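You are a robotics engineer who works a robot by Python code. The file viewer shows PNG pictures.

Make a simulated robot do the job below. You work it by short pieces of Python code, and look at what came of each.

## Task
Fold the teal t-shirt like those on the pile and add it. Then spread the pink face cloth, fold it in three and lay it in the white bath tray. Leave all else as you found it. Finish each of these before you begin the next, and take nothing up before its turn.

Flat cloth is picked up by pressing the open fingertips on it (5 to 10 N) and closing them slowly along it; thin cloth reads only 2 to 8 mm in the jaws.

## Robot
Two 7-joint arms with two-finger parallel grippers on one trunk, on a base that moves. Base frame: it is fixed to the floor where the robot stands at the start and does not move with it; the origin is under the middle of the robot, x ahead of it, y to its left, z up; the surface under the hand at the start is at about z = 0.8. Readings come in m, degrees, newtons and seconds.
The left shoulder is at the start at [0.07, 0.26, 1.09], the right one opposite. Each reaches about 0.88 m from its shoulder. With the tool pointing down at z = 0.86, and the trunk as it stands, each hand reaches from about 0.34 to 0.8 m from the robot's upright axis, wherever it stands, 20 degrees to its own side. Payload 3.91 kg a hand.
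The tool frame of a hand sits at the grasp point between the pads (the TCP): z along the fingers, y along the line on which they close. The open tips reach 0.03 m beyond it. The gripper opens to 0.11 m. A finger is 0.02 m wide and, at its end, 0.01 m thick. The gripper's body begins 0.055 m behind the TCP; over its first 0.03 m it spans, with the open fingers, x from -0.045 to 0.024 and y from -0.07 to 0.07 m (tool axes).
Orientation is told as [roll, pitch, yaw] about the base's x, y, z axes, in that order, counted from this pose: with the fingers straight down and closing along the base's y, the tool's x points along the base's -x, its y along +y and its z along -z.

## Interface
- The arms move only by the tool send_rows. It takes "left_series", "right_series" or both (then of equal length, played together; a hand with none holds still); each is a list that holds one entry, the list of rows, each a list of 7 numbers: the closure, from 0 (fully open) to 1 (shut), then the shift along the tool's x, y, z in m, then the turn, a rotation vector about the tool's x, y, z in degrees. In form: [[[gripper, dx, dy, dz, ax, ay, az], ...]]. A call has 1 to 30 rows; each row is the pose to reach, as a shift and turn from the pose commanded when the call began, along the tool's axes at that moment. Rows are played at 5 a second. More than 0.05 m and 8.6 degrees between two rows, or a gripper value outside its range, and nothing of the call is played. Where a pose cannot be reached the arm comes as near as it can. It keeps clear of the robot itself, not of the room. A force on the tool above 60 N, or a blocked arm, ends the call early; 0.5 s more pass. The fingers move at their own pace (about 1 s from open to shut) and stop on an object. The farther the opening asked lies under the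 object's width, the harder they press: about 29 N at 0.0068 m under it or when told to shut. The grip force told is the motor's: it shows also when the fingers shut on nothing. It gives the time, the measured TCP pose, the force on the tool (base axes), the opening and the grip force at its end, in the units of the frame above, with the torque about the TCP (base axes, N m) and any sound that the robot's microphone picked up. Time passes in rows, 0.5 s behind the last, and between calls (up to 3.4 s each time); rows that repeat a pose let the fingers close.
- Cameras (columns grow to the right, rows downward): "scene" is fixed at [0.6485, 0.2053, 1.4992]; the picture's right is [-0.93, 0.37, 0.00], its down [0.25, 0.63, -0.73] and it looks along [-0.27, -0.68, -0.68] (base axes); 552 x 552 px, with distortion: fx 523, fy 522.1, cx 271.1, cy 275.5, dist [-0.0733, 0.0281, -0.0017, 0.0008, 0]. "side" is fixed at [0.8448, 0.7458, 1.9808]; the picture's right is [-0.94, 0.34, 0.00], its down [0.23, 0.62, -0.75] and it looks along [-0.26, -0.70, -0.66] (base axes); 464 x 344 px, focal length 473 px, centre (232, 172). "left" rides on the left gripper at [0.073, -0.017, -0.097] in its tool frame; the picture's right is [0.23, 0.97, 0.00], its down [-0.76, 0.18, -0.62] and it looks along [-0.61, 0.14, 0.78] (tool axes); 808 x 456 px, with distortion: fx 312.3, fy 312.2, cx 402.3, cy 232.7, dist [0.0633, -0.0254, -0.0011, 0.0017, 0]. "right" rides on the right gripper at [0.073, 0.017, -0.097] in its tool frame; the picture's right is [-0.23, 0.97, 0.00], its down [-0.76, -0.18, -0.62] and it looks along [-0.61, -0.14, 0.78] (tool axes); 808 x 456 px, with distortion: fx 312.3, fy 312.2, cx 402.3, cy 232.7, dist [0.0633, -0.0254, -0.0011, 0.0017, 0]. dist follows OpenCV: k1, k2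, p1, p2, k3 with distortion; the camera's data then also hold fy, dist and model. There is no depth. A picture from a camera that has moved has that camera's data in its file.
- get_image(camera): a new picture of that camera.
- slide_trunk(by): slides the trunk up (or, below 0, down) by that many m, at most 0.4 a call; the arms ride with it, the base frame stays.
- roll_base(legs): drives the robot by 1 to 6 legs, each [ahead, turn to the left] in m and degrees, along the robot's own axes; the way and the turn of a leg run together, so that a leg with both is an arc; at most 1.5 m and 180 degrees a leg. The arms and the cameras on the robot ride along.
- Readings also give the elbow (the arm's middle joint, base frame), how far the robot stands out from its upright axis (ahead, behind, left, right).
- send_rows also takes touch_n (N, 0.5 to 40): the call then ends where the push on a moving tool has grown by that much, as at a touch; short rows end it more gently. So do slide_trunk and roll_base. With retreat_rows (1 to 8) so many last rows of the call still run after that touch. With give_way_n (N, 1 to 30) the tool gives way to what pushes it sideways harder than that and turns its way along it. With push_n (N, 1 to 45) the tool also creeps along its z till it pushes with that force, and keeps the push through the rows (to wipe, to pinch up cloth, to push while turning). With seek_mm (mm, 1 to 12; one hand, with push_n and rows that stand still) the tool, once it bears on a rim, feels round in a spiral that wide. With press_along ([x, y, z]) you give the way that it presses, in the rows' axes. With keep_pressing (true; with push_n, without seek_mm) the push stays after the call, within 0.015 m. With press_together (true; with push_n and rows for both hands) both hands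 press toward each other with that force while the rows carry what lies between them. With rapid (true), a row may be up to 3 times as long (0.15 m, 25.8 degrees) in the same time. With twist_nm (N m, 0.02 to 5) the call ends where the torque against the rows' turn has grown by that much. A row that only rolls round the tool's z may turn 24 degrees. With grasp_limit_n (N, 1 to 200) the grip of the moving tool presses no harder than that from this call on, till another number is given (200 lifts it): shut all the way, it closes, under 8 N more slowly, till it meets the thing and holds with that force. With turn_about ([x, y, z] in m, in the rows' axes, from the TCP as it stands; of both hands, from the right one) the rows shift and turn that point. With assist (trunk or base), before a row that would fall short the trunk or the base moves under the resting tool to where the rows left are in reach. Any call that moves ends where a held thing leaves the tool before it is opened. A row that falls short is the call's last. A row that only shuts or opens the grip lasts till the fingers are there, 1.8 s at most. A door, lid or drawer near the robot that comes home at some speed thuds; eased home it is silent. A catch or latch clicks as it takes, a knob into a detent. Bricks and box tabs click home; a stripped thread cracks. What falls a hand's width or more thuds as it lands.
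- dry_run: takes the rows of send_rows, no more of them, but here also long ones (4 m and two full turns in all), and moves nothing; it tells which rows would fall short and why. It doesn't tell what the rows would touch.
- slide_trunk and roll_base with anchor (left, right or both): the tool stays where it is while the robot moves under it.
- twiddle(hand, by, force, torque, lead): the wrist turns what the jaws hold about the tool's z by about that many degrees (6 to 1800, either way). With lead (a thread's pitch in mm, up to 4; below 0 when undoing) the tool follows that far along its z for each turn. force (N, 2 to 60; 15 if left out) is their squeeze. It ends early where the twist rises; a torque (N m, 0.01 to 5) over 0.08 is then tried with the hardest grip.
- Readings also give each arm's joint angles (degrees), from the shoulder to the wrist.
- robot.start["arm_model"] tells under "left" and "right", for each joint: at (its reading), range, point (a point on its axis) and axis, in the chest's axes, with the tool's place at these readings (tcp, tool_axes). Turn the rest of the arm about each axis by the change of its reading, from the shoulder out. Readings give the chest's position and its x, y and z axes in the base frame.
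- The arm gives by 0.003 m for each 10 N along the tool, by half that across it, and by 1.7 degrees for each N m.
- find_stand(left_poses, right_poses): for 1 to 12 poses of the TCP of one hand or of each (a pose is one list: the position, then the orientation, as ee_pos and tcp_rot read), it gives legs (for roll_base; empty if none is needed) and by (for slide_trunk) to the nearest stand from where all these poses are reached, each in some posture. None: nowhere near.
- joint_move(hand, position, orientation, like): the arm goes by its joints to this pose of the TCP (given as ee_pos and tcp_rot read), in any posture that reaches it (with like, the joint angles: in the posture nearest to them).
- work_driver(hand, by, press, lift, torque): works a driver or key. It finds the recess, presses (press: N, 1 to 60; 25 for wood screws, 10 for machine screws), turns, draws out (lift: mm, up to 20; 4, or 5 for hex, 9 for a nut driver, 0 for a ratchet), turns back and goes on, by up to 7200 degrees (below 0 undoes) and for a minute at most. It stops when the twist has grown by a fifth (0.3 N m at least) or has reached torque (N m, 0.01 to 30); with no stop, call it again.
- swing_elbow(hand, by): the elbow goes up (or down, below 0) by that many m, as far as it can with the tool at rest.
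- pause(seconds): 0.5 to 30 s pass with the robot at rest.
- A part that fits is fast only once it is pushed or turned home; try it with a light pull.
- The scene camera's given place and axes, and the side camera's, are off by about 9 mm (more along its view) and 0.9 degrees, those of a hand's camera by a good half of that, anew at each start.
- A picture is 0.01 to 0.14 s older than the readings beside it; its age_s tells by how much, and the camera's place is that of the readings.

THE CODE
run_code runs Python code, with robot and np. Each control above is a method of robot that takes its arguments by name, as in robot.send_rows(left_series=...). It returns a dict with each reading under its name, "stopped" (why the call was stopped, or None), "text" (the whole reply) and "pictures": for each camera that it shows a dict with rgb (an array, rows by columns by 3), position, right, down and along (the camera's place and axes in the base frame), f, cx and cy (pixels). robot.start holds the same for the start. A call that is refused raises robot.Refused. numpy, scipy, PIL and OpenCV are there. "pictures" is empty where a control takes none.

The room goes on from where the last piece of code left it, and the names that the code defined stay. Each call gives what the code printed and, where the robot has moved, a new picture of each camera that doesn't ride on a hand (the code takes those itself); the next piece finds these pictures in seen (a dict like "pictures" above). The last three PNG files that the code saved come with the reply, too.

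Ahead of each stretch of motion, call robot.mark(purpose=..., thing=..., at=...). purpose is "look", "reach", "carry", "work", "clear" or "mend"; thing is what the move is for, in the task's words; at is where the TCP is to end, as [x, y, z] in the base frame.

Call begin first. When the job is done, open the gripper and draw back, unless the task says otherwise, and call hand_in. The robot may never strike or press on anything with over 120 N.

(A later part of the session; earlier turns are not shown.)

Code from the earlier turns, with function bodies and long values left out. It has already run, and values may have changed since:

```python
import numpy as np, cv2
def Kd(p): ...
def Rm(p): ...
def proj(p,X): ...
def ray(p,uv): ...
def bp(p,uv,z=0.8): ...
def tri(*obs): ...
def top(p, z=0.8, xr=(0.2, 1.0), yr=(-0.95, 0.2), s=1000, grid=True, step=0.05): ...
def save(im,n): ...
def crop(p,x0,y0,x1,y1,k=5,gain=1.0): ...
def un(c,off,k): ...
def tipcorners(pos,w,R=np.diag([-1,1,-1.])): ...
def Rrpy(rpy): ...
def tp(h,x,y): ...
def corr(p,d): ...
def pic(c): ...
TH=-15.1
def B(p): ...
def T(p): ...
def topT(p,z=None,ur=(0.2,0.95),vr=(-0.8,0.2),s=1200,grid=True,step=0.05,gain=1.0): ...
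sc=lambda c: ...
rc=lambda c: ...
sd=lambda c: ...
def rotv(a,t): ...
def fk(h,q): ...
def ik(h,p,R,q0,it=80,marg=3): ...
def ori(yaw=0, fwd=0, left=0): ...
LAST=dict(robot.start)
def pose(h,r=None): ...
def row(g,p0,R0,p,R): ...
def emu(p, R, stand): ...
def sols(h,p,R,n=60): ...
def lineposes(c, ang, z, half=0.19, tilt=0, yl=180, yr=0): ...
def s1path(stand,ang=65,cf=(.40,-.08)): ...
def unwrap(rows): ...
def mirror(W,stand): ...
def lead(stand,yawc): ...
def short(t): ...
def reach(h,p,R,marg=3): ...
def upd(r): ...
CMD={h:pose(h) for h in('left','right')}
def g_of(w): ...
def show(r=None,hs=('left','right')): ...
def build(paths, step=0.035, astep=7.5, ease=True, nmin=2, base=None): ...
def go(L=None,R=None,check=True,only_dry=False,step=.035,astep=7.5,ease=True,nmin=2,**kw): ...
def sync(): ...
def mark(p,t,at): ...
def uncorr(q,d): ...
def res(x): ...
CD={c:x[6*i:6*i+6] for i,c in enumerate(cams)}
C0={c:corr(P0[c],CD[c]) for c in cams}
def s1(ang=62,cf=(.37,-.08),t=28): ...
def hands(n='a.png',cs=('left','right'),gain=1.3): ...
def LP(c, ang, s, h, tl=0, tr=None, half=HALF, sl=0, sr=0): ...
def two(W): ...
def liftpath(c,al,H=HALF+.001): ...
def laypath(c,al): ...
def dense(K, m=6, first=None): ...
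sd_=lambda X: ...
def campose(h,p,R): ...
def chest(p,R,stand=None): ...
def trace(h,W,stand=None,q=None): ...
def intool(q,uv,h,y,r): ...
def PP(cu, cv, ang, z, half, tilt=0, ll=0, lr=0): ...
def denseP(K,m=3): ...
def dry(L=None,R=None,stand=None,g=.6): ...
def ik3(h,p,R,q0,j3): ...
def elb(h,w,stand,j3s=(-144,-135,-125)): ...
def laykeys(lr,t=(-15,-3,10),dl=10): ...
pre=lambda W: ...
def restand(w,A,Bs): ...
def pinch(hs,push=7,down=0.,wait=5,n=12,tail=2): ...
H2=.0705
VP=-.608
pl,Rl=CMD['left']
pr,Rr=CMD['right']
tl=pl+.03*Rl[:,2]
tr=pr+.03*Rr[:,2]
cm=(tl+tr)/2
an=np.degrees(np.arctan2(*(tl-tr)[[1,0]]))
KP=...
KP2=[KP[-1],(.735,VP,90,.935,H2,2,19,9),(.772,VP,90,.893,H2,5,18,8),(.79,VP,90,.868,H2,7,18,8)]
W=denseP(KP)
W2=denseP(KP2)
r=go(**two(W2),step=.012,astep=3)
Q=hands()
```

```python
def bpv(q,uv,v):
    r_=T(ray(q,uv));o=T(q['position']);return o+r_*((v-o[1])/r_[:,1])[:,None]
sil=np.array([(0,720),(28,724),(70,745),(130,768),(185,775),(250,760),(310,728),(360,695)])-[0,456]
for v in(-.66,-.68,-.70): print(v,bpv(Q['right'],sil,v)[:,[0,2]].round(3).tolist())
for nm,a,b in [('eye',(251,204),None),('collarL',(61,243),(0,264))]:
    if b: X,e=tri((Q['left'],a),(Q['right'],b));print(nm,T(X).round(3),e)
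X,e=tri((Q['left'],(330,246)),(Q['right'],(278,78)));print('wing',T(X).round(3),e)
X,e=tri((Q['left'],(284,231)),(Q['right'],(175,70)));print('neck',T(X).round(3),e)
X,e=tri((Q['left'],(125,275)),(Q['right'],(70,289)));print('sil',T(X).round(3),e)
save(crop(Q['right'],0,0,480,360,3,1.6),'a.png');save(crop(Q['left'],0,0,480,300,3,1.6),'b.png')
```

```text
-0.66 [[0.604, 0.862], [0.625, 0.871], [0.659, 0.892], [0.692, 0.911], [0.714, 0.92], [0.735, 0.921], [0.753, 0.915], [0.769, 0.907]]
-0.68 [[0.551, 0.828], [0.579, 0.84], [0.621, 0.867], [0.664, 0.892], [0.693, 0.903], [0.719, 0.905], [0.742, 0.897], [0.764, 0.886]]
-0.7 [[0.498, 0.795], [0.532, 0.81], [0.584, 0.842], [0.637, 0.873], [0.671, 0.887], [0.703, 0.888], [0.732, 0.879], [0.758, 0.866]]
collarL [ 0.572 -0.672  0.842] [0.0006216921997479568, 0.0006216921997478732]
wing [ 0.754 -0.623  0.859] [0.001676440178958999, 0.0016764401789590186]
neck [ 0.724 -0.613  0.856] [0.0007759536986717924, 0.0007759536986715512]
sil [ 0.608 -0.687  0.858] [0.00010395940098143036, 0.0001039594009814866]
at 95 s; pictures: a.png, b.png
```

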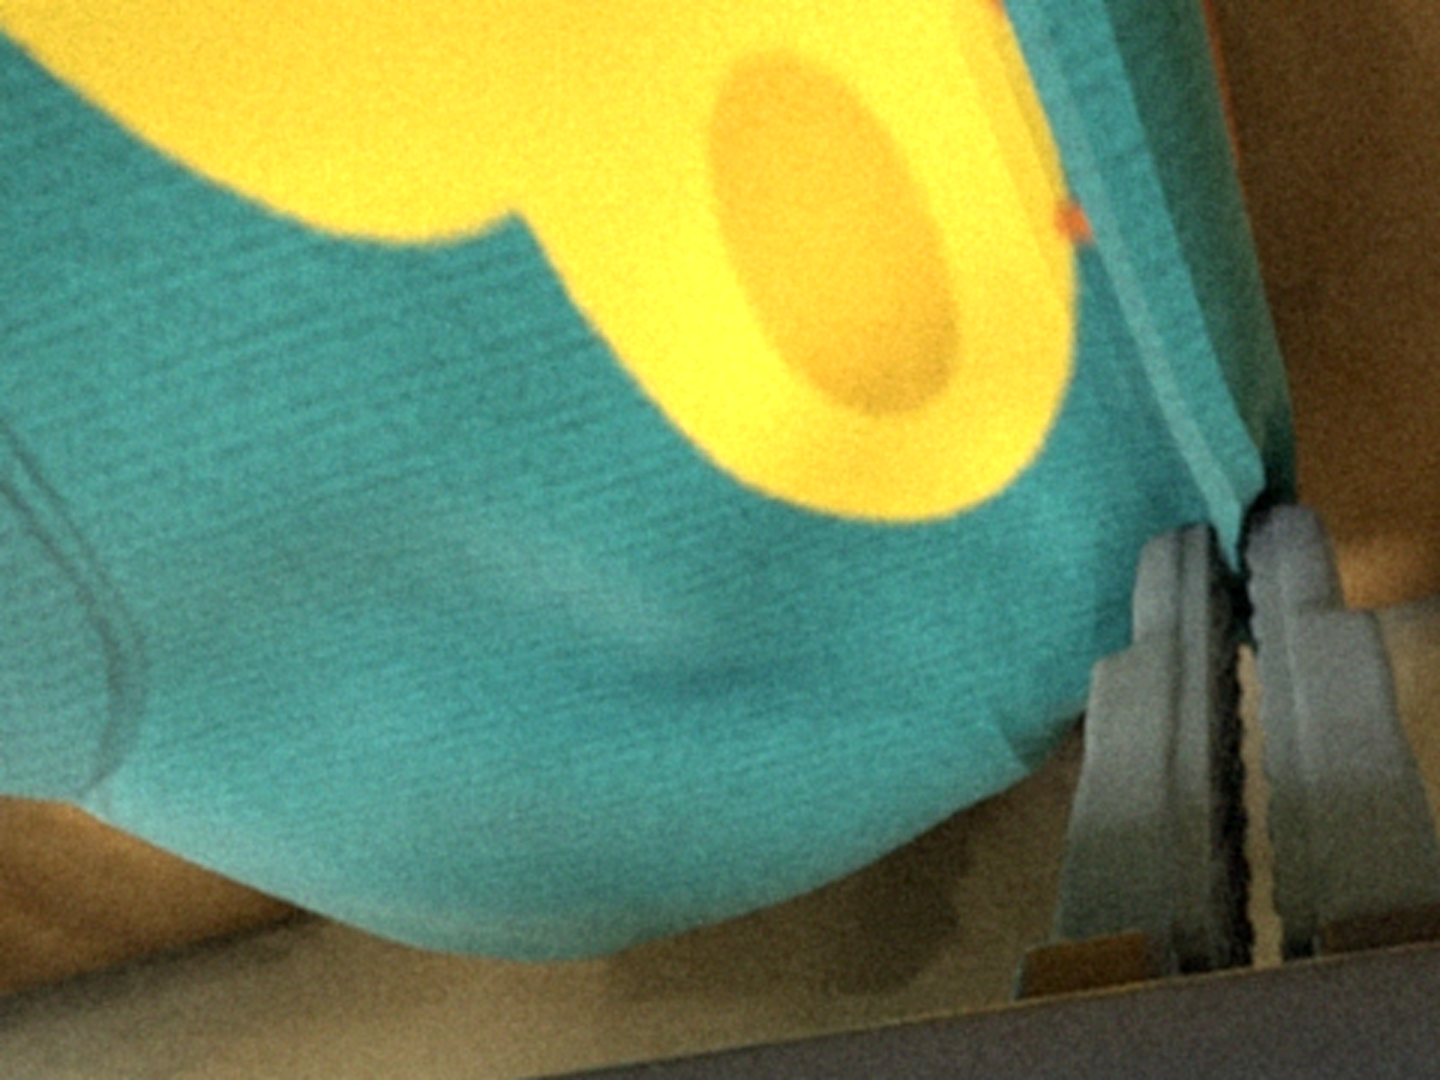

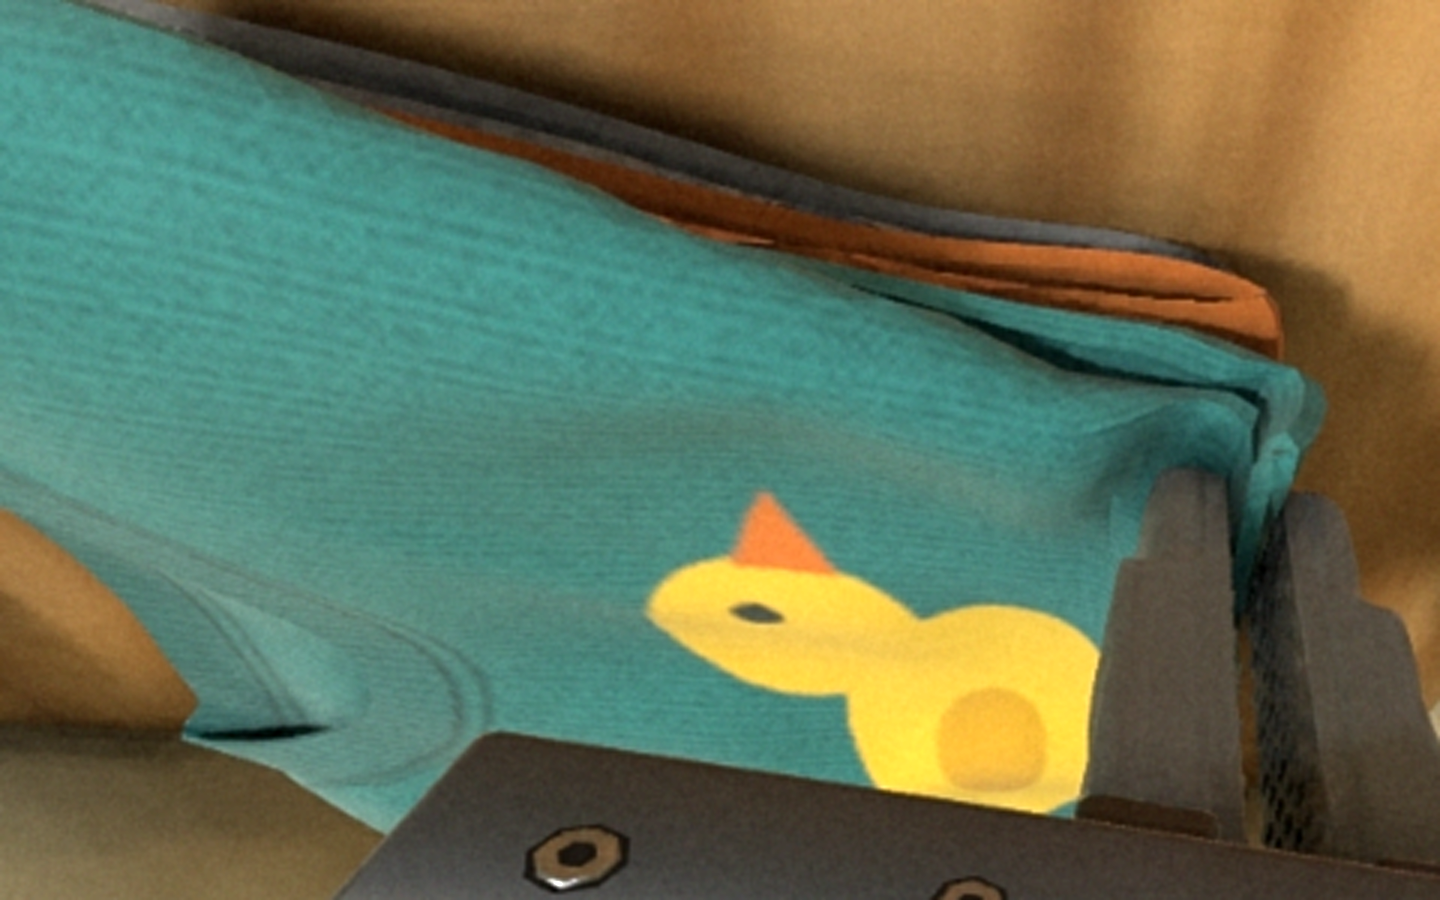

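```python
A=[(PP(.793,VP,90,.874,H2,9,18,8),g_of(.02)),(PP(.795,VP,90,.888,H2,11,18,9),g_of(.034)),(PP(.790,VP,90,.915,H2+.002,13,18,10),g_of(.04))]
Lw=[(*a[0],g) for a,g in A];Rw=[(*a[1],g) for a,g in A]
Lw2=[((.75,-.45,.99),ori(265,5,-12),g_of(.04)),((.66,-.30,1.06),ori(255,0,-10),g_of(.04))]
Rw2=[((.745,-.655,1.0),ori(268,8,-10),g_of(.04)),((.70,-.615,1.05),ori(262,3,-8),g_of(.04))]
go(L=Lw+Lw2,R=Rw+Rw2,only_dry=True);print([elb('right',w,None,(-144,-136,-128,-120)) for w in Rw2])
mark('clear','teal t-shirt',Rw2[-1][0])
r=go(L=Lw,R=Rw,step=.011,ease=False)
if r: r=go(L=Lw2,R=Rw2,step=.035);show(r)
Q=hands();Q['scene']=pic('scene');Q['side']=pic('side')
```

```text
rows 12 DRY: every row is in reach
[[-0.593, -0.602, -0.607, -0.611], [-0.571, -0.584, -0.594, None]]
t 99.7 stopped: None base [0.1328, -0.2685, -43.1] chest z 1.0906
  left TCP [ 0.659  -0.2998  1.0602] tip [ 0.6592 -0.3049  1.0306] z [ 0.   -0.17 -0.99] x [ 0.26  0.95 -0.17] F [-0.1 -0.4  0.1] w 0.0396 gf 0.1 q [133, 30, -102, 119, -70, 32, 108] elb [ 0.68 -0.01  1.32]
  right TCP [ 0.6993 -0.6145  1.0508] tip [ 0.7009 -0.6187  1.0211] z [ 0.05 -0.14 -0.99] x [ 0.14  0.98 -0.13] F [-0.5 -0.  -1.6] w 0.04 gf 0.0 q [128, -4, -130, 64, -73, 44, -140] elb [ 0.43 -0.59  1.31]
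at 100 s; pictures: scene, side, a.png
```

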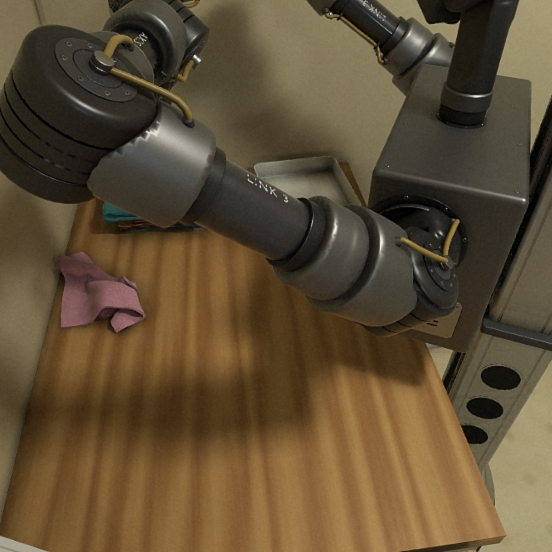

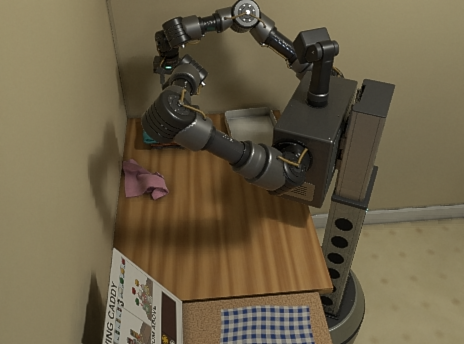

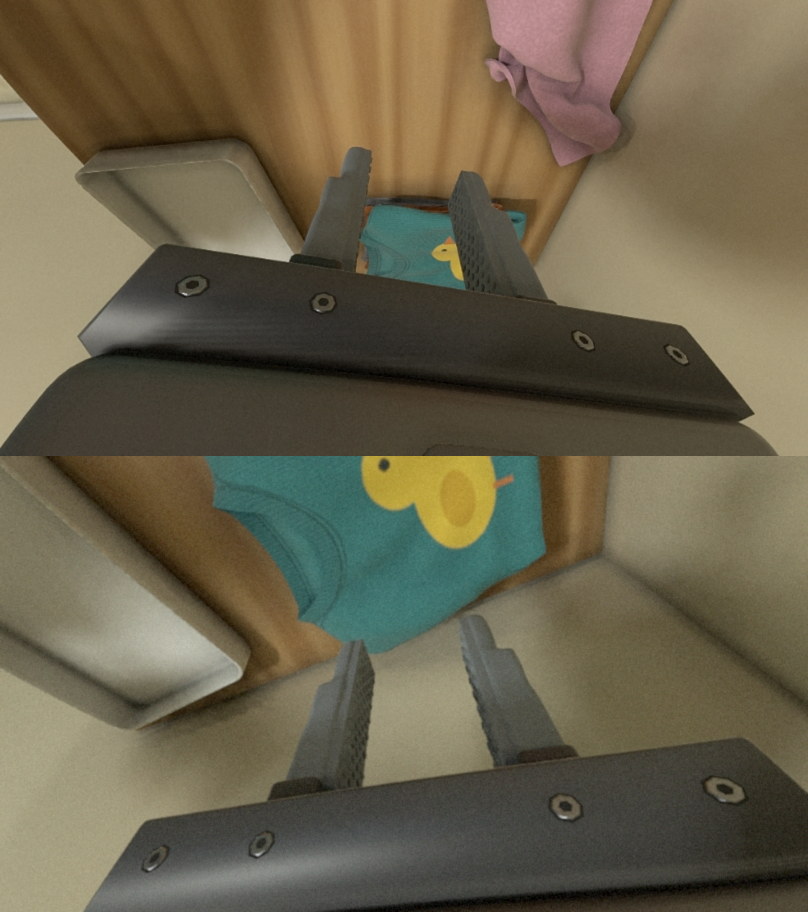

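```python
Qa=Q
save(np.hstack([topT(Q[c],z=.858,ur=(.5,.9),vr=(-.8,-.45),s=1600,gain=1.5) for c in ('right','left')]),'a.png')
save(crop(Q['right'],180,0,620,260,3,1.6),'b.png')
save(crop(Q['left'],340,170,560,300,6,1.6),'c.png')
```

```text
at 100 s; pictures: a.png, b.png, c.png
```

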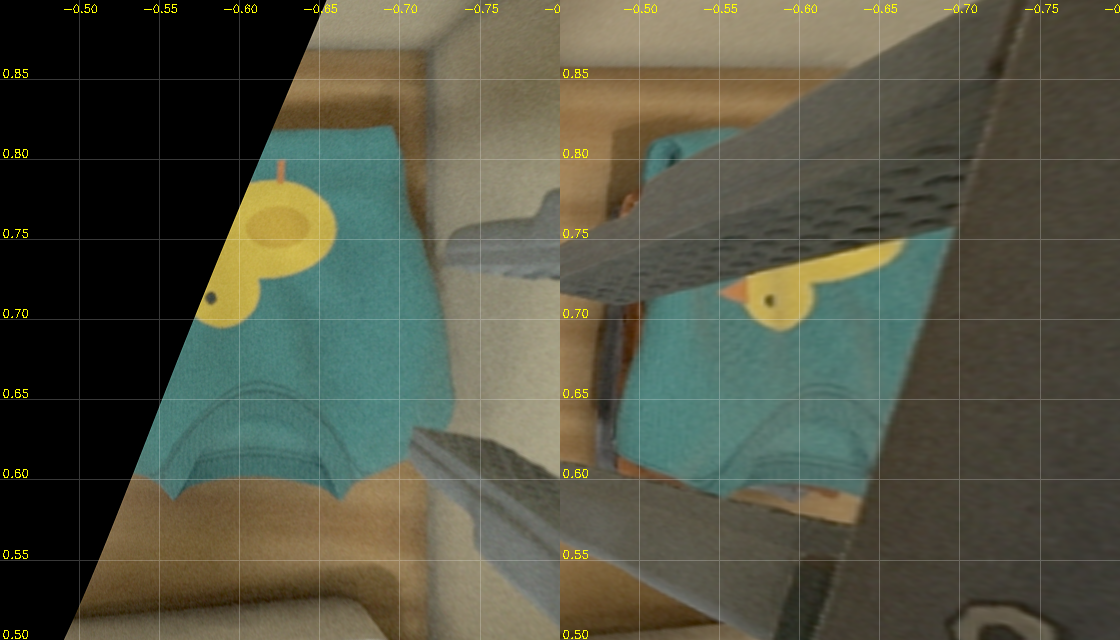

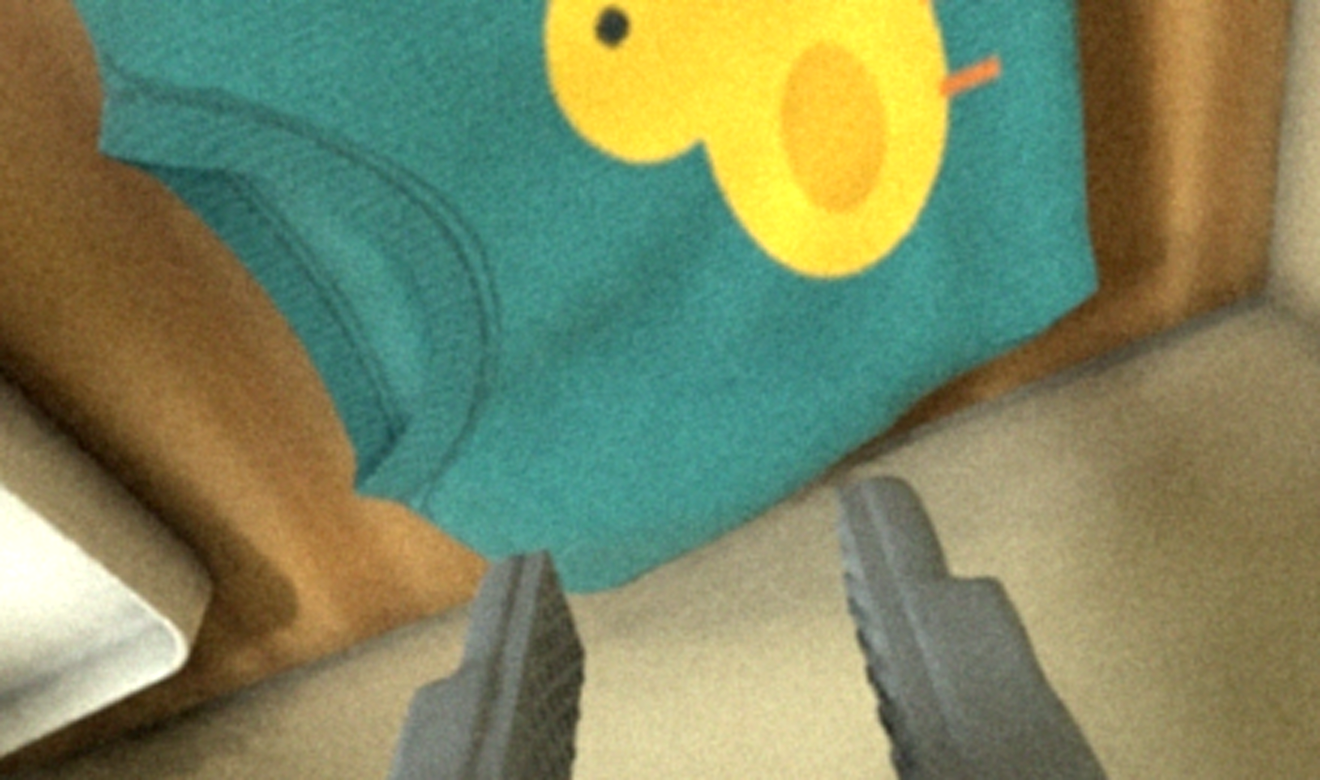

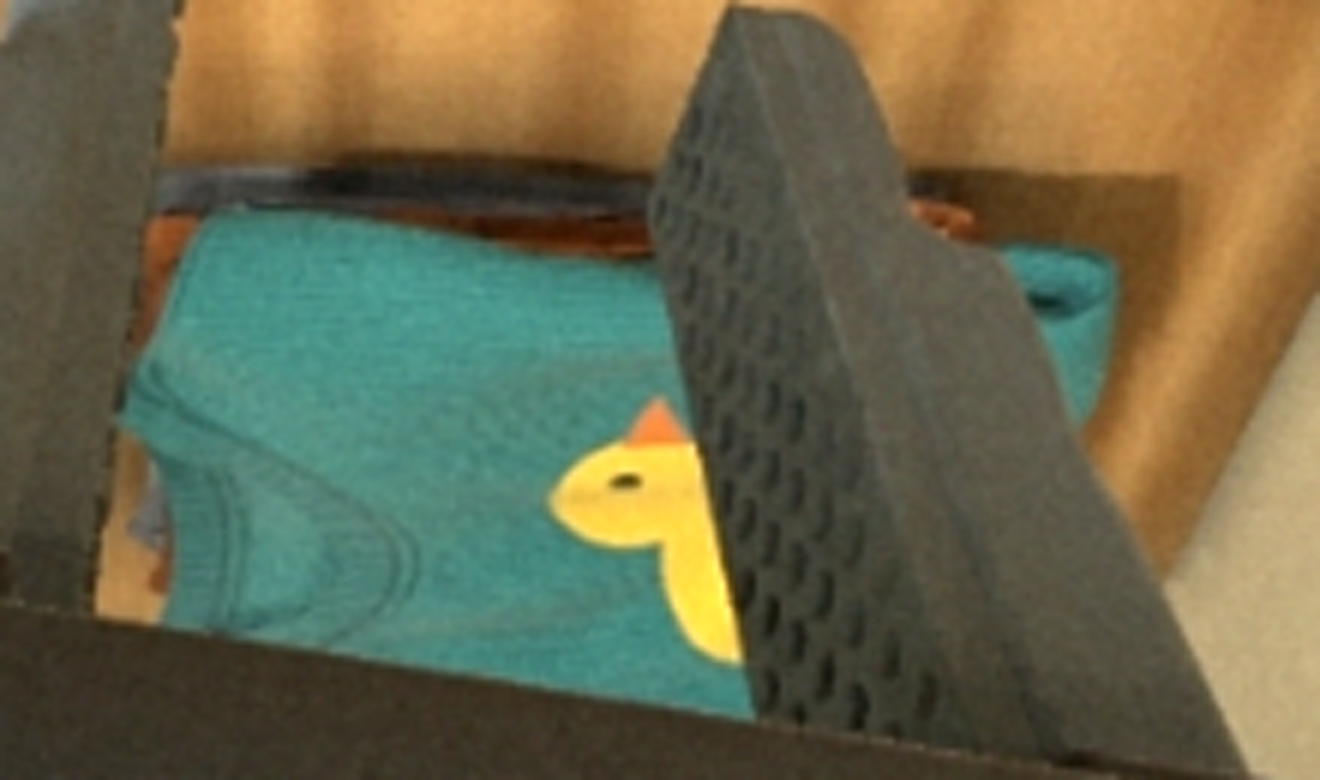

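```python
def bpu(q,uv,u):
    r_=T(ray(q,uv));o=T(q['position']);return o+r_*((u-o[0])/r_[:,0])[:,None]
def sil_line(q,pts,u,zs=(.83,.88)):
    # trace of the silhouette surface in the plane u: two points (v,z)
    o=[]
    for z in zs:
        X=T(bp(q,pts,z));i=np.argsort(X[:,0]);o.append((np.interp(u,X[i,0],X[i,1],left=np.nan,right=np.nan),z))
    return np.array(o)
lay=PP(.79,VP,90,.868,H2,7,18,8)
def cam_at(h,tcp,R): return corr(campose(h,tcp,R),CD[h])
qL1=cam_at('left',np.array([.7857,-.528,.8966]),lay[0][1]);qR1=cam_at('right',np.array([.7855,-.6743,.898]),lay[1][1])
R1=sil;R2=un([(490,558),(575,593),(630,585),(730,532),(830,468),(930,395),(1030,338),(1097,290)],(180,0),3)
L1=un([(70,0),(200,45),(350,100),(520,165),(700,238),(850,287),(1000,318),(1200,350)],(0,0),3)
L2=un([(205,212),(300,207),(400,226),(500,250),(650,263),(1000,246),(1110,252)],(340,170),6)
L3=un([(680,603),(630,616),(550,610),(450,597),(350,590),(250,596),(150,595)],(90,120),6)
def isect(a,b):
    t=np.linalg.solve(np.c_[a[1]-a[0],b[0]-b[1]],b[0]-a[0]);return (a[0]+t[0]*(a[1]-a[0])).round(3)
for u in(.63,.65,.67,.70,.73,.76):
    a,b=sil_line(qR1,R1,u),sil_line(Qa['right'],R2,u);c,d,e=sil_line(qL1,L1,u),sil_line(Qa['left'],L2,u),sil_line(Qa['scene'],L3,u)
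    print(u,'wall side',isect(a,b),b[:,0].round(3),'| left',isect(c,e),isect(d,e),c[:,0].round(3),d[:,0].round(3),e[:,0].round(3))
```

```text
0.63 wall side [nan nan] [-0.752 -0.7  ] | left [nan nan] [-0.509  0.832] [nan nan] [-0.511 -0.464] [-0.512 -0.447]
0.65 wall side [-0.744  0.845] [-0.756 -0.717] | left [nan nan] [-0.514  0.832] [-0.514    nan] [-0.516 -0.467] [-0.516 -0.452]
0.67 wall side [-0.737  0.852] [-0.753 -0.718] | left [nan nan] [-0.523  0.829] [-0.519    nan] [-0.523 -0.474] [-0.522 -0.458]
0.7 wall side [-0.731  0.854] [-0.747 -0.713] | left [-0.521  0.839] [-0.524  0.836] [-0.528 -0.487] [-0.53  -0.481] [-0.532 -0.467]
0.73 wall side [-0.735  0.837] [-0.74  -0.705] | left [-0.527  0.839] [-0.512  0.85 ] [-0.534 -0.495] [-0.532 -0.481] [-0.539 -0.471]
0.76 wall side [nan nan] [-0.73  -0.695] | left [-0.528  0.839] [-0.505  0.856] [-0.534 -0.497] [-0.531 -0.48 ] [-0.539 -0.473]
at 100 s; pictures: none, as the robot has not moved
```

```python
Lw=[((.58,-.34,1.02),ori(268,0,-8),g_of(.06)),((.50,-.385,.97),ori(285,0,-10),g_of(.08))]
Rw=[((.70,-.63,1.05),ori(222,3,-6),g_of(.07)),((.70,-.655,1.05),ori(182,5,-6),g_of(.10))]
print([elb('right',w,None,(-144,-136,-128,-120)) for w in Rw])
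mark('look','teal t-shirt on the pile',Rw[-1][0])
r=go(L=Lw,R=Rw,step=.035,astep=8);show(r)
Q=hands();Q['scene']=pic('scene');Q['side']=pic('side')
save(np.hstack([topT(Q[c],z=.858,ur=(.5,.9),vr=(-.8,-.45),s=1600,gain=1.5) for c in ('right','left')]),'b.png')
```

```text
[[-0.585, -0.596, -0.605, None], [-0.604, -0.616, -0.625, None]]
t 103.7 stopped: None base [0.1328, -0.2685, -43.1] chest z 1.0909
  left TCP [ 0.5006 -0.3858  0.9704] tip [ 0.5005 -0.3908  0.9408] z [-0.   -0.17 -0.99] x [-0.25  0.95 -0.16] F [-0.2 -0.1 -0.1] w 0.0806 gf 0.0 q [110, 4, -77, 130, -84, 15, 172] elb [ 0.69 -0.2   1.22]
  right TCP [ 0.6987 -0.6545  1.0505] tip [ 0.7013 -0.6577  1.0208] z [ 0.09 -0.11 -0.99] x [1.   0.04 0.08] F [-1.6 -0.  -2.9] w 0.1002 gf 0.0 q [126, 1, -128, 62, -75, 41, -65] elb [ 0.42 -0.63  1.3 ]
at 104 s; pictures: scene, side, a.png, b.png
```

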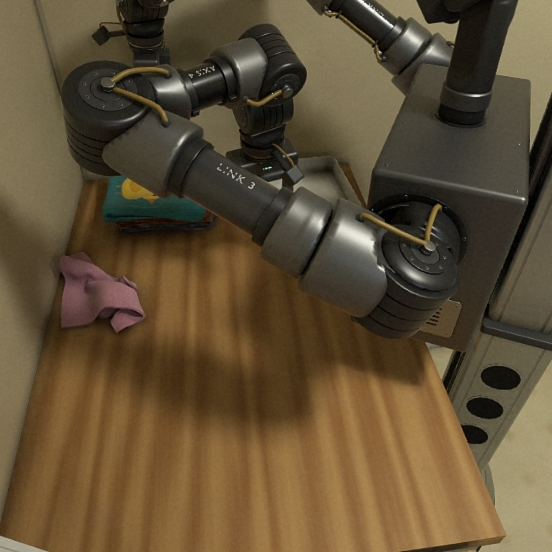

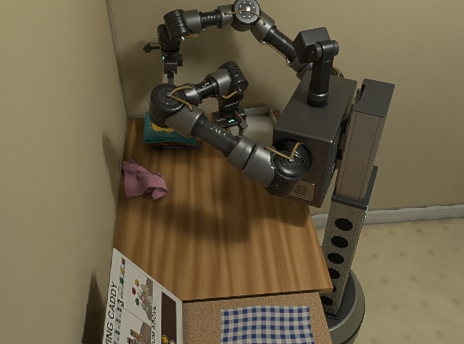

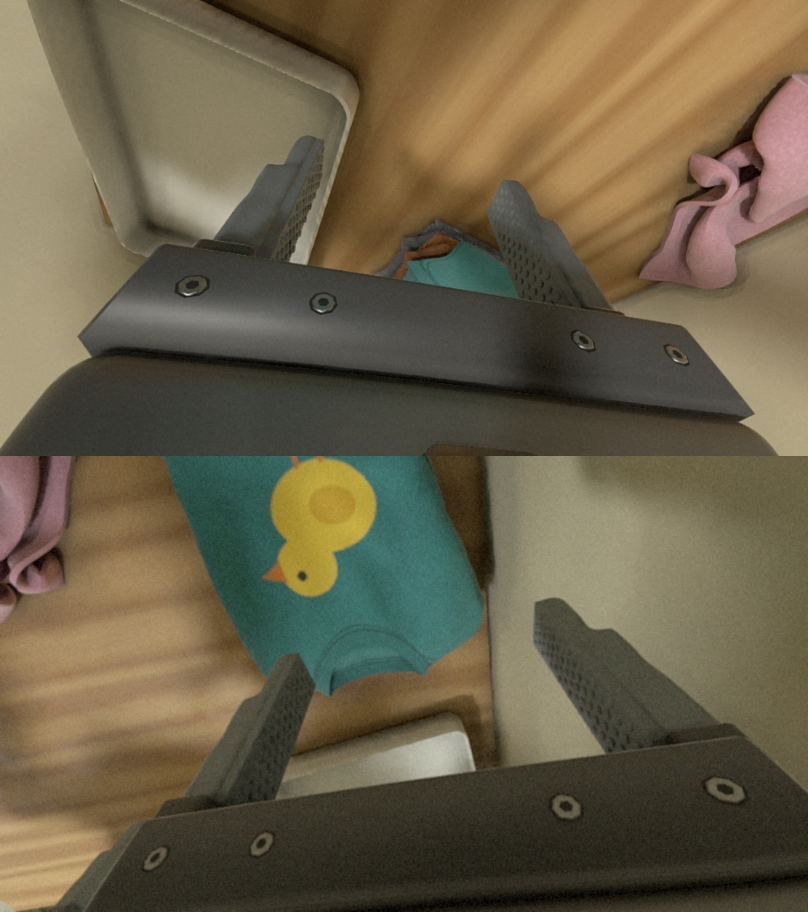

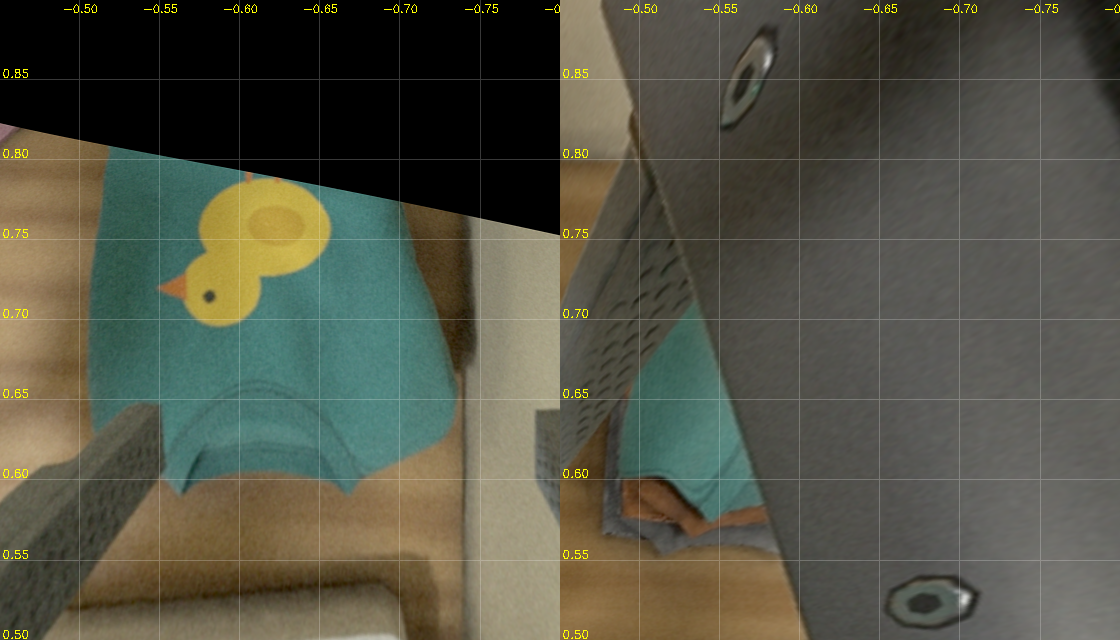

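```python
Qtop=Q
w=PP(.625,-.609,90,.885,.074,-3,14,9)
Lw=[((.56,-.46,.96),ori(276,-2,-12),g_of(.05)),(*w[0],g_of(.04))]
Rw=[((.665,-.655,1.01),ori(235,0,-8),g_of(.06)),(*w[1],g_of(.04))]
# right hand first, so that the two never pass close to each other
Lw=[((.53,-.41,.965),ori(280,-1,-11),g_of(.06)),((.585,-.48,.945),ori(273,-2,-13),g_of(.045)),Lw[-1]]
Rw=[((.68,-.655,1.025),ori(222,2,-7),g_of(.07)),((.645,-.668,.965),ori(262,-2,-9),g_of(.045)),Rw[-1]]
print([elb('right',w_,None,(-144,-136,-128,-120)) for w_ in Rw]);go(L=Lw,R=Rw,only_dry=True)
w=PP(.625,-.609,90,.85,.074,-3,14,9);print(elb('right',w[1],None,(-144,-136,-128,-120,-110)))
w=PP(.625,-.609,90,.85,.074,-8,18,14);print(elb('right',w[1],None,(-144,-136,-128,-120,-110)))
```

```text
[[-0.61, -0.625, -0.637, None], [-0.634, -0.652, -0.668, -0.68], [-0.657, -0.677, -0.693, -0.706]]
rows 17 DRY: every row is in reach
[-0.664, -0.683, -0.699, -0.712, None]
[-0.637, -0.656, -0.671, None, None]
at 104 s; pictures: scene, side
```

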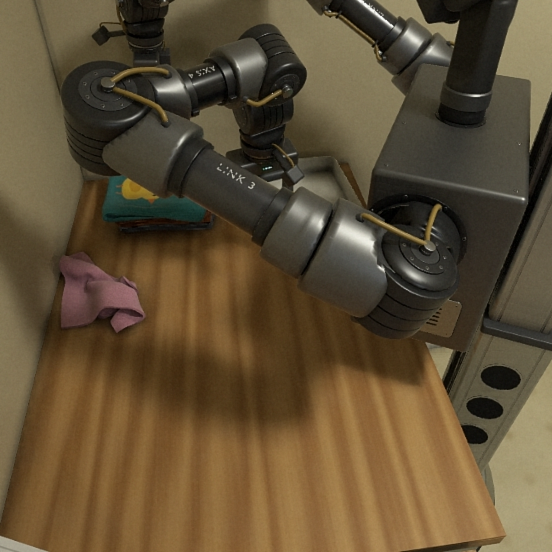

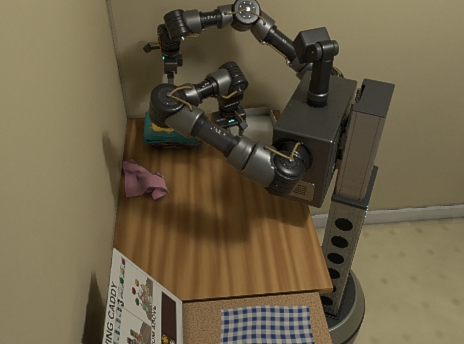

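```python
def nowstand(dz=None):
    x,y,h0=LAST['robot x, y, heading'];c=T(LAST['chest position']);return (c[0],c[1],h0-TH,c[2]-1.09 if dz is None else dz)
def ahead(s,a,turn=0): return (s[0]+a*np.cos(np.radians(s[2])),s[1]+a*np.sin(np.radians(s[2])),s[2]+turn,s[3])
S0=nowstand()
for b in(.07,.09,.11):
    s=ahead(S0,-b)
    print(np.round(s,3),[[elb(h,PP(.625,-.609,90,z,.074,t,14,9)[i],s,(-144,-136,-128,-120)) for h,i in(('right',1),)] for z,t in((.85,0),(.95,3),(1.1,10))],elb('left',PP(.625,-.609,90,.85,.074,0,14,9)[0],s))
```

```text
[ 1.35e-01 -1.96e-01 -2.80e+01  1.00e-03] [[[-0.624, -0.636, -0.645, -0.652]], [[-0.613, -0.626, -0.637, -0.645]], [[-0.586, -0.596, None, None]]] [-0.25, -0.24, -0.233]
[ 1.18e-01 -1.87e-01 -2.80e+01  1.00e-03] [[[-0.606, -0.614, -0.62, -0.623]], [[-0.597, -0.606, -0.613, None]], [[-0.569, None, None, None]]] [-0.245, -0.237, -0.231]
[ 1.00e-01 -1.77e-01 -2.80e+01  1.00e-03] [[[-0.583, -0.585, None, None]], [[-0.577, -0.579, None, None]], [[None, None, None, None]]] [-0.24, -0.234, -0.231]
at 104 s; pictures: none, as the robot has not moved
```

```python
w=PP(.625,-.609,90,.888,.074,0,14,9)
mark('mend','teal t-shirt',w[1][0])
r=upd(robot.roll_base(legs=[[-.075,0]]));sync();show(r);print(np.round(nowstand(),3))
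Lw=[((.50,-.385,.965),ori(279,0,-11),g_of(.06)),((.58,-.475,.95),ori(273,0,-13),g_of(.045)),(*w[0],g_of(.04))]
Rw=[((.635,-.64,1.025),ori(222,3,-7),g_of(.07)),((.63,-.665,.965),ori(262,1,-9),g_of(.045)),(*w[1],g_of(.04))]
r=go(L=Lw,R=Rw,step=.03,astep=7);show(r)
Q=hands(gain=1.5);Q['scene']=pic('scene');Q['side']=pic('side')
```

```text
t 105.0 stopped: None base [0.0714, -0.2202, -43.0] chest z 1.091
  left TCP [ 0.4332 -0.3502  0.9715] tip [ 0.4331 -0.3554  0.942 ] z [-0.   -0.17 -0.98] x [-0.25  0.95 -0.17] F [-0.2 -0.1 -0.1] w 0.0806 gf 0.0 q [110, 4, -77, 130, -84, 15, 172] elb [ 0.63 -0.17  1.22]
  right TCP [ 0.6311 -0.6193  1.0521] tip [ 0.6338 -0.6224  1.0224] z [ 0.09 -0.1  -0.99] x [1.   0.04 0.09] F [-1.5  0.5 -2.6] w 0.1002 gf 0.0 q [126, 2, -128, 62, -75, 41, -65] elb [ 0.36 -0.59  1.3 ]
[ 1.29e-01 -1.93e-01 -2.79e+01  1.00e-03]
t 109.3 stopped: None base [0.0715, -0.2204, -43.0] chest z 1.0903
  left TCP [ 0.6269 -0.5287  0.9155] tip [ 0.6269 -0.5358  0.8864] z [ 0.   -0.24 -0.97] x [-0.    0.97 -0.24] F [ 0.1 -0.2  0.1] w 0.0396 gf 0.1 q [109, -6, -109, 68, -63, 22, 108] elb [ 0.6  -0.23  1.2 ]
  right TCP [ 0.6265 -0.6791  0.916 ] tip [ 0.6265 -0.6837  0.8864] z [-0.   -0.15 -0.99] x [-0.    0.99 -0.15] F [-1.  -0.2 -1.1] w 0.0402 gf 0.1 q [115, 3, -138, 63, -64, 35, -150] elb [ 0.38 -0.62  1.23]
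at 109 s; pictures: scene, side, a.png
```

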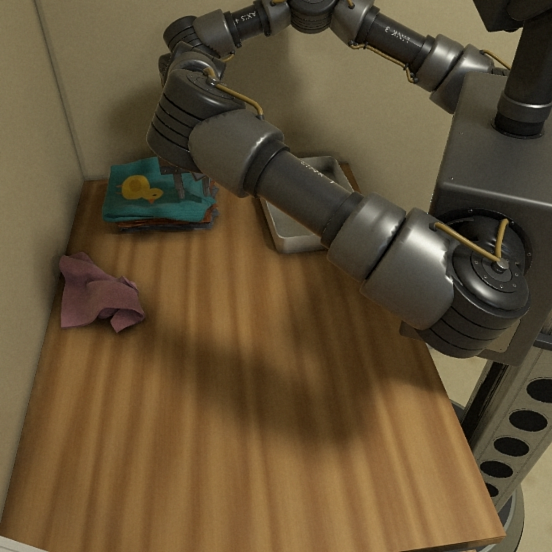

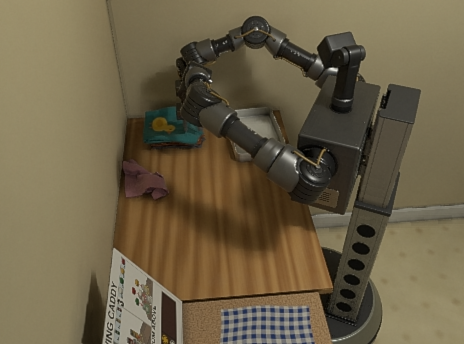

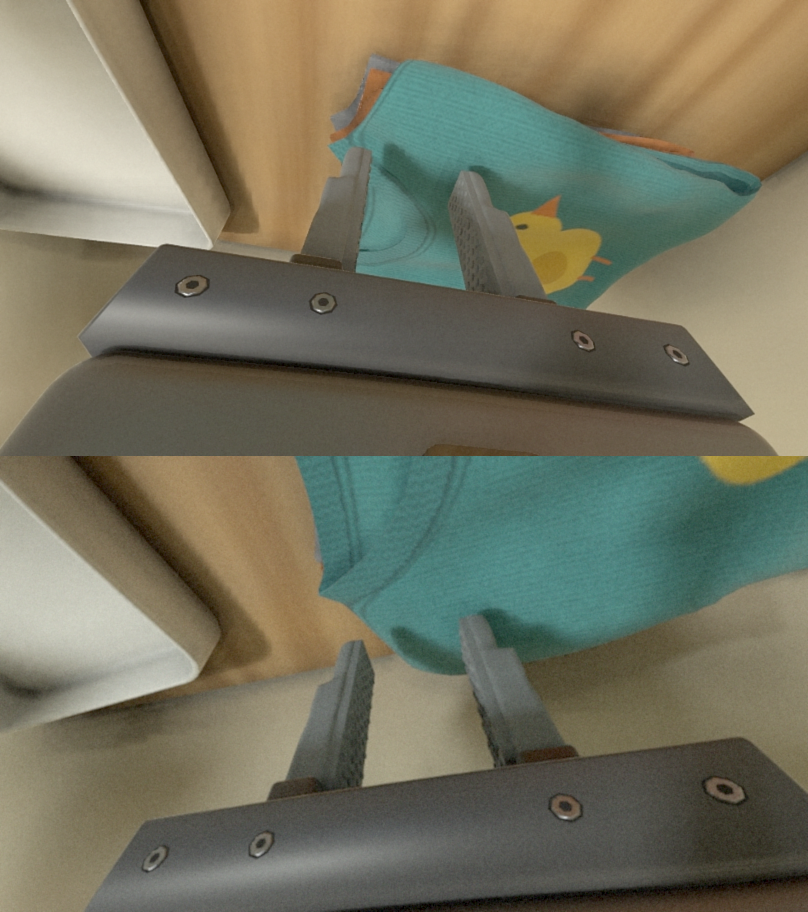

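```python
for nm,o in [('left tip',[(Qtop['right'],(329,239)),(Q['left'],(329,147)),(Qa['right'],(213,50))]),('right tip',[(Qtop['right'],(426,217)),(Q['right'],(320,139)),(Qa['right'],(299,163))]),
 ('right junction',[(Q['right'],(351,153)),(Qa['right'],(319,168))]),('left junction',[(Q['left'],(349,137)),(Qa['right'],(215,21))]),
 ('left corner',[(Q['left'],(403,61)),(Qa['left'],(374,205)),(Qtop['left'],(461,243))]),('neck low',[(Qtop['right'],(362,168)),(Qa['right'],(346,118)),(Q['left'],(438,236))]),('eye',[(Qtop['right'],(302,120)),(Q['left'],(521,227)),(Qa['right'],(384,9))]),
 ('orange tip',[(Q['left'],(329,137)),(C0['right'],rc((586,150)))])]:
    X,e=tri(*o);print(nm,T(X).round(3),np.round(e,4))
save(crop(Q['scene'],95,145,235,240,9,1.7),'b.png');save(crop(Q['left'],300,30,560,230,5,1.5),'c.png')
```

```text
left tip [ 0.583 -0.56   0.847] [0.0018 0.0012 0.0007]
right tip [ 0.581 -0.672  0.839] [0.0007 0.0009 0.0011]
right junction [ 0.592 -0.688  0.834] [0.0005 0.0005]
left junction [ 0.595 -0.547  0.849] [0.003 0.003]
left corner [ 0.614 -0.505  0.841] [0.0018 0.0025 0.0017]
neck low [ 0.661 -0.625  0.859] [0.0053 0.0163 0.0122]
eye [ 0.714 -0.582  0.859] [0.0009 0.0009 0.0001]
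orange tip [ 0.579 -0.568  0.828] [0. 0.]
at 109 s; pictures: b.png, c.png
```

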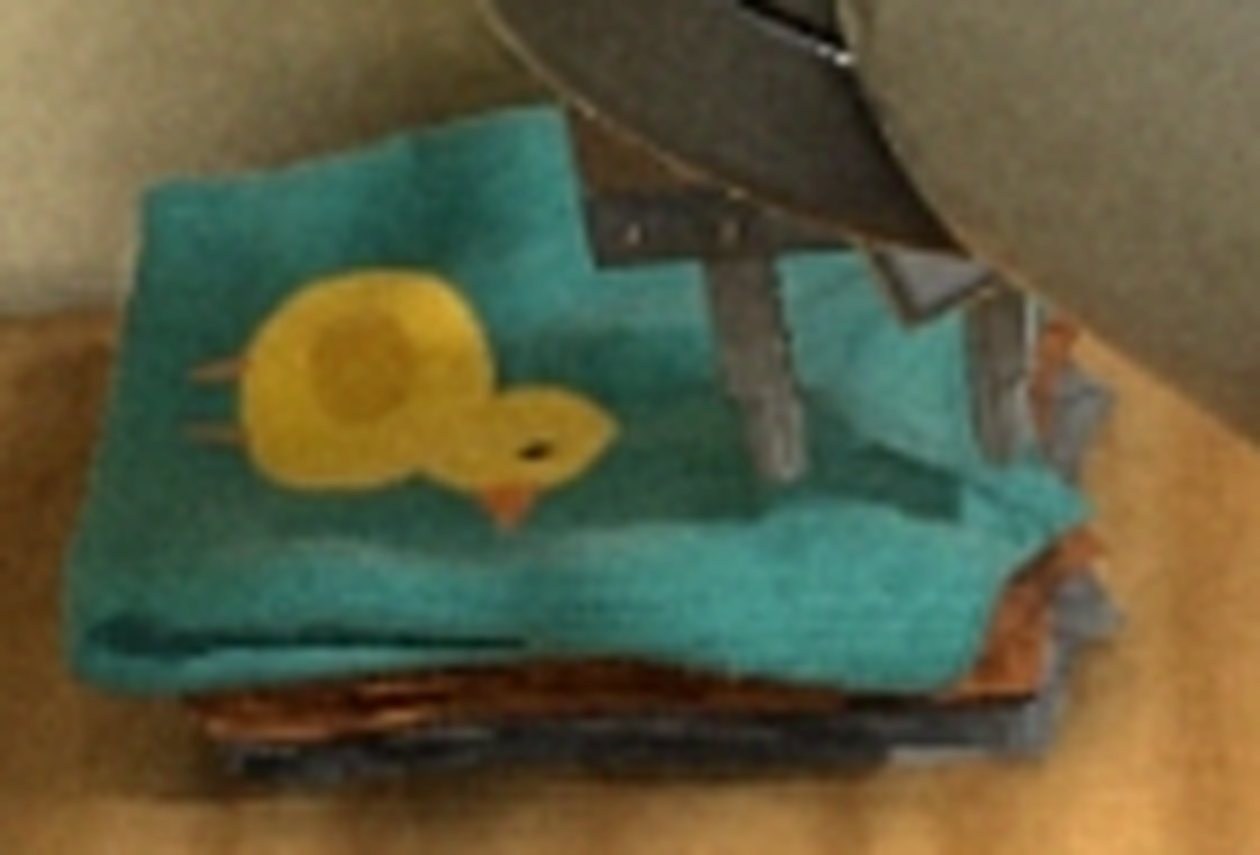

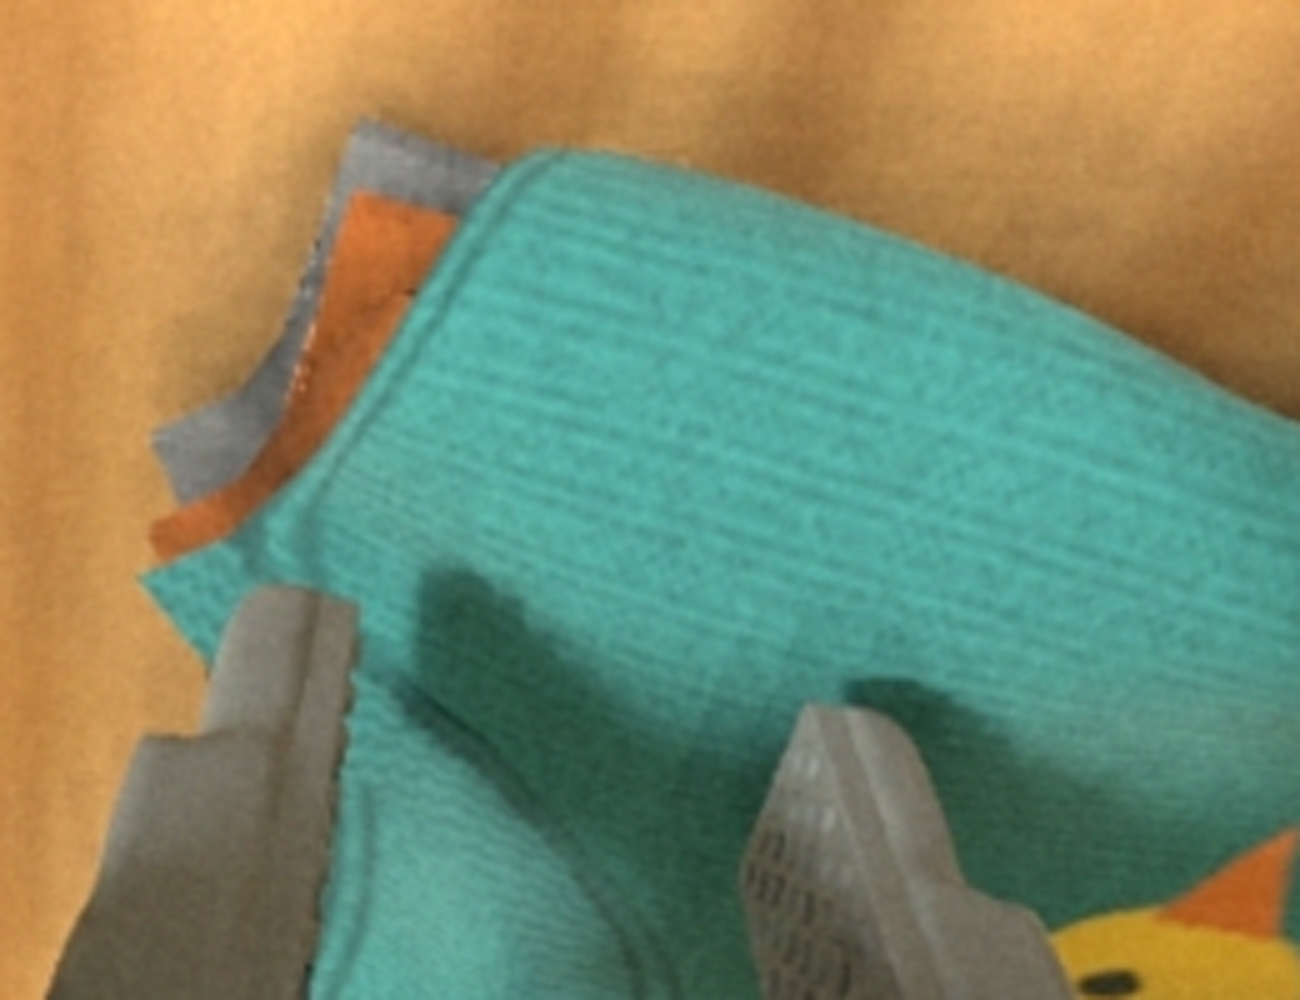

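```python
def tipw(u,v,z,tilt,lean,ang=90): return PP(u,v,ang,z,0,tilt,lean,lean)[0]
g46=g_of(.046)
La=tipw(.6255,-.535,.850,8,14);Ra=tipw(.6255,-.685,.845,12,10)
print(elb('right',Ra,None,(-144,-136,-128,-120)))
mark('mend','teal t-shirt',Ra[0])
r=go(L=[(*La,g46)],R=[(*Ra,g46)],step=.012,astep=4);show(r)
Qd=hands('b.png',gain=1.5)
Lb=tipw(.617,-.535,.849,8,14);Rb=tipw(.617,-.685,.8435,12,10)
r=go(L=[(*Lb,1)],R=[(*Rb,1)],nmin=11,ease=False);show(r)
Qe=hands('c.png',gain=1.5)
```

```text
[-0.655, -0.672, -0.686, -0.697]
t 111.3 stopped: None base [0.0716, -0.2204, -43.0] chest z 1.0905
  left TCP [ 0.6228 -0.5273  0.8784] tip [ 0.6268 -0.5346  0.8496] z [ 0.14 -0.25 -0.96] x [ 0.03  0.97 -0.24] F [ 0.3 -0.3  0.8] w 0.0448 gf 0.6 q [107, -7, -112, 75, -60, 10, 113] elb [ 0.6  -0.23  1.19]
  right TCP [ 0.6217 -0.6804  0.8788] tip [ 0.6279 -0.6857  0.8499] z [ 0.21 -0.18 -0.96] x [ 0.04  0.98 -0.17] F [-0.1 -1.8 11.9] w 0.0458 gf 0.1 q [113, 14, -129, 80, -57, 12, -140] elb [ 0.35 -0.68  1.22]
STOP stopped in row 9 (left hand): the held thing left the tool; the commanded pose is now the measured one
t 116.8 stopped: stopped in row 9 (left hand): the held thing left the tool; the commanded pose is now the measured one base [0.0715, -0.2204, -43.0] chest z 1.0904
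  left TCP [ 0.6166 -0.5279  0.879 ] tip [ 0.6206 -0.5352  0.8502] z [ 0.13 -0.24 -0.96] x [ 0.03  0.97 -0.24] F [ 0.5 -0.2  3.4] w 0.008 gf 4.3 q [107, -8, -112, 75, -61, 10, 113] elb [ 0.59 -0.23  1.19]
  right TCP [ 0.6142 -0.6811  0.8757] tip [ 0.6204 -0.6863  0.8468] z [ 0.21 -0.17 -0.96] x [ 0.03  0.98 -0.17] F [-2.3  0.5  1.8] w 0.008 gf 0.8 q [113, 15, -129, 82, -57, 11, -140] elb [ 0.35 -0.69  1.22]
at 117 s; pictures: scene, side, b.png, c.png
```

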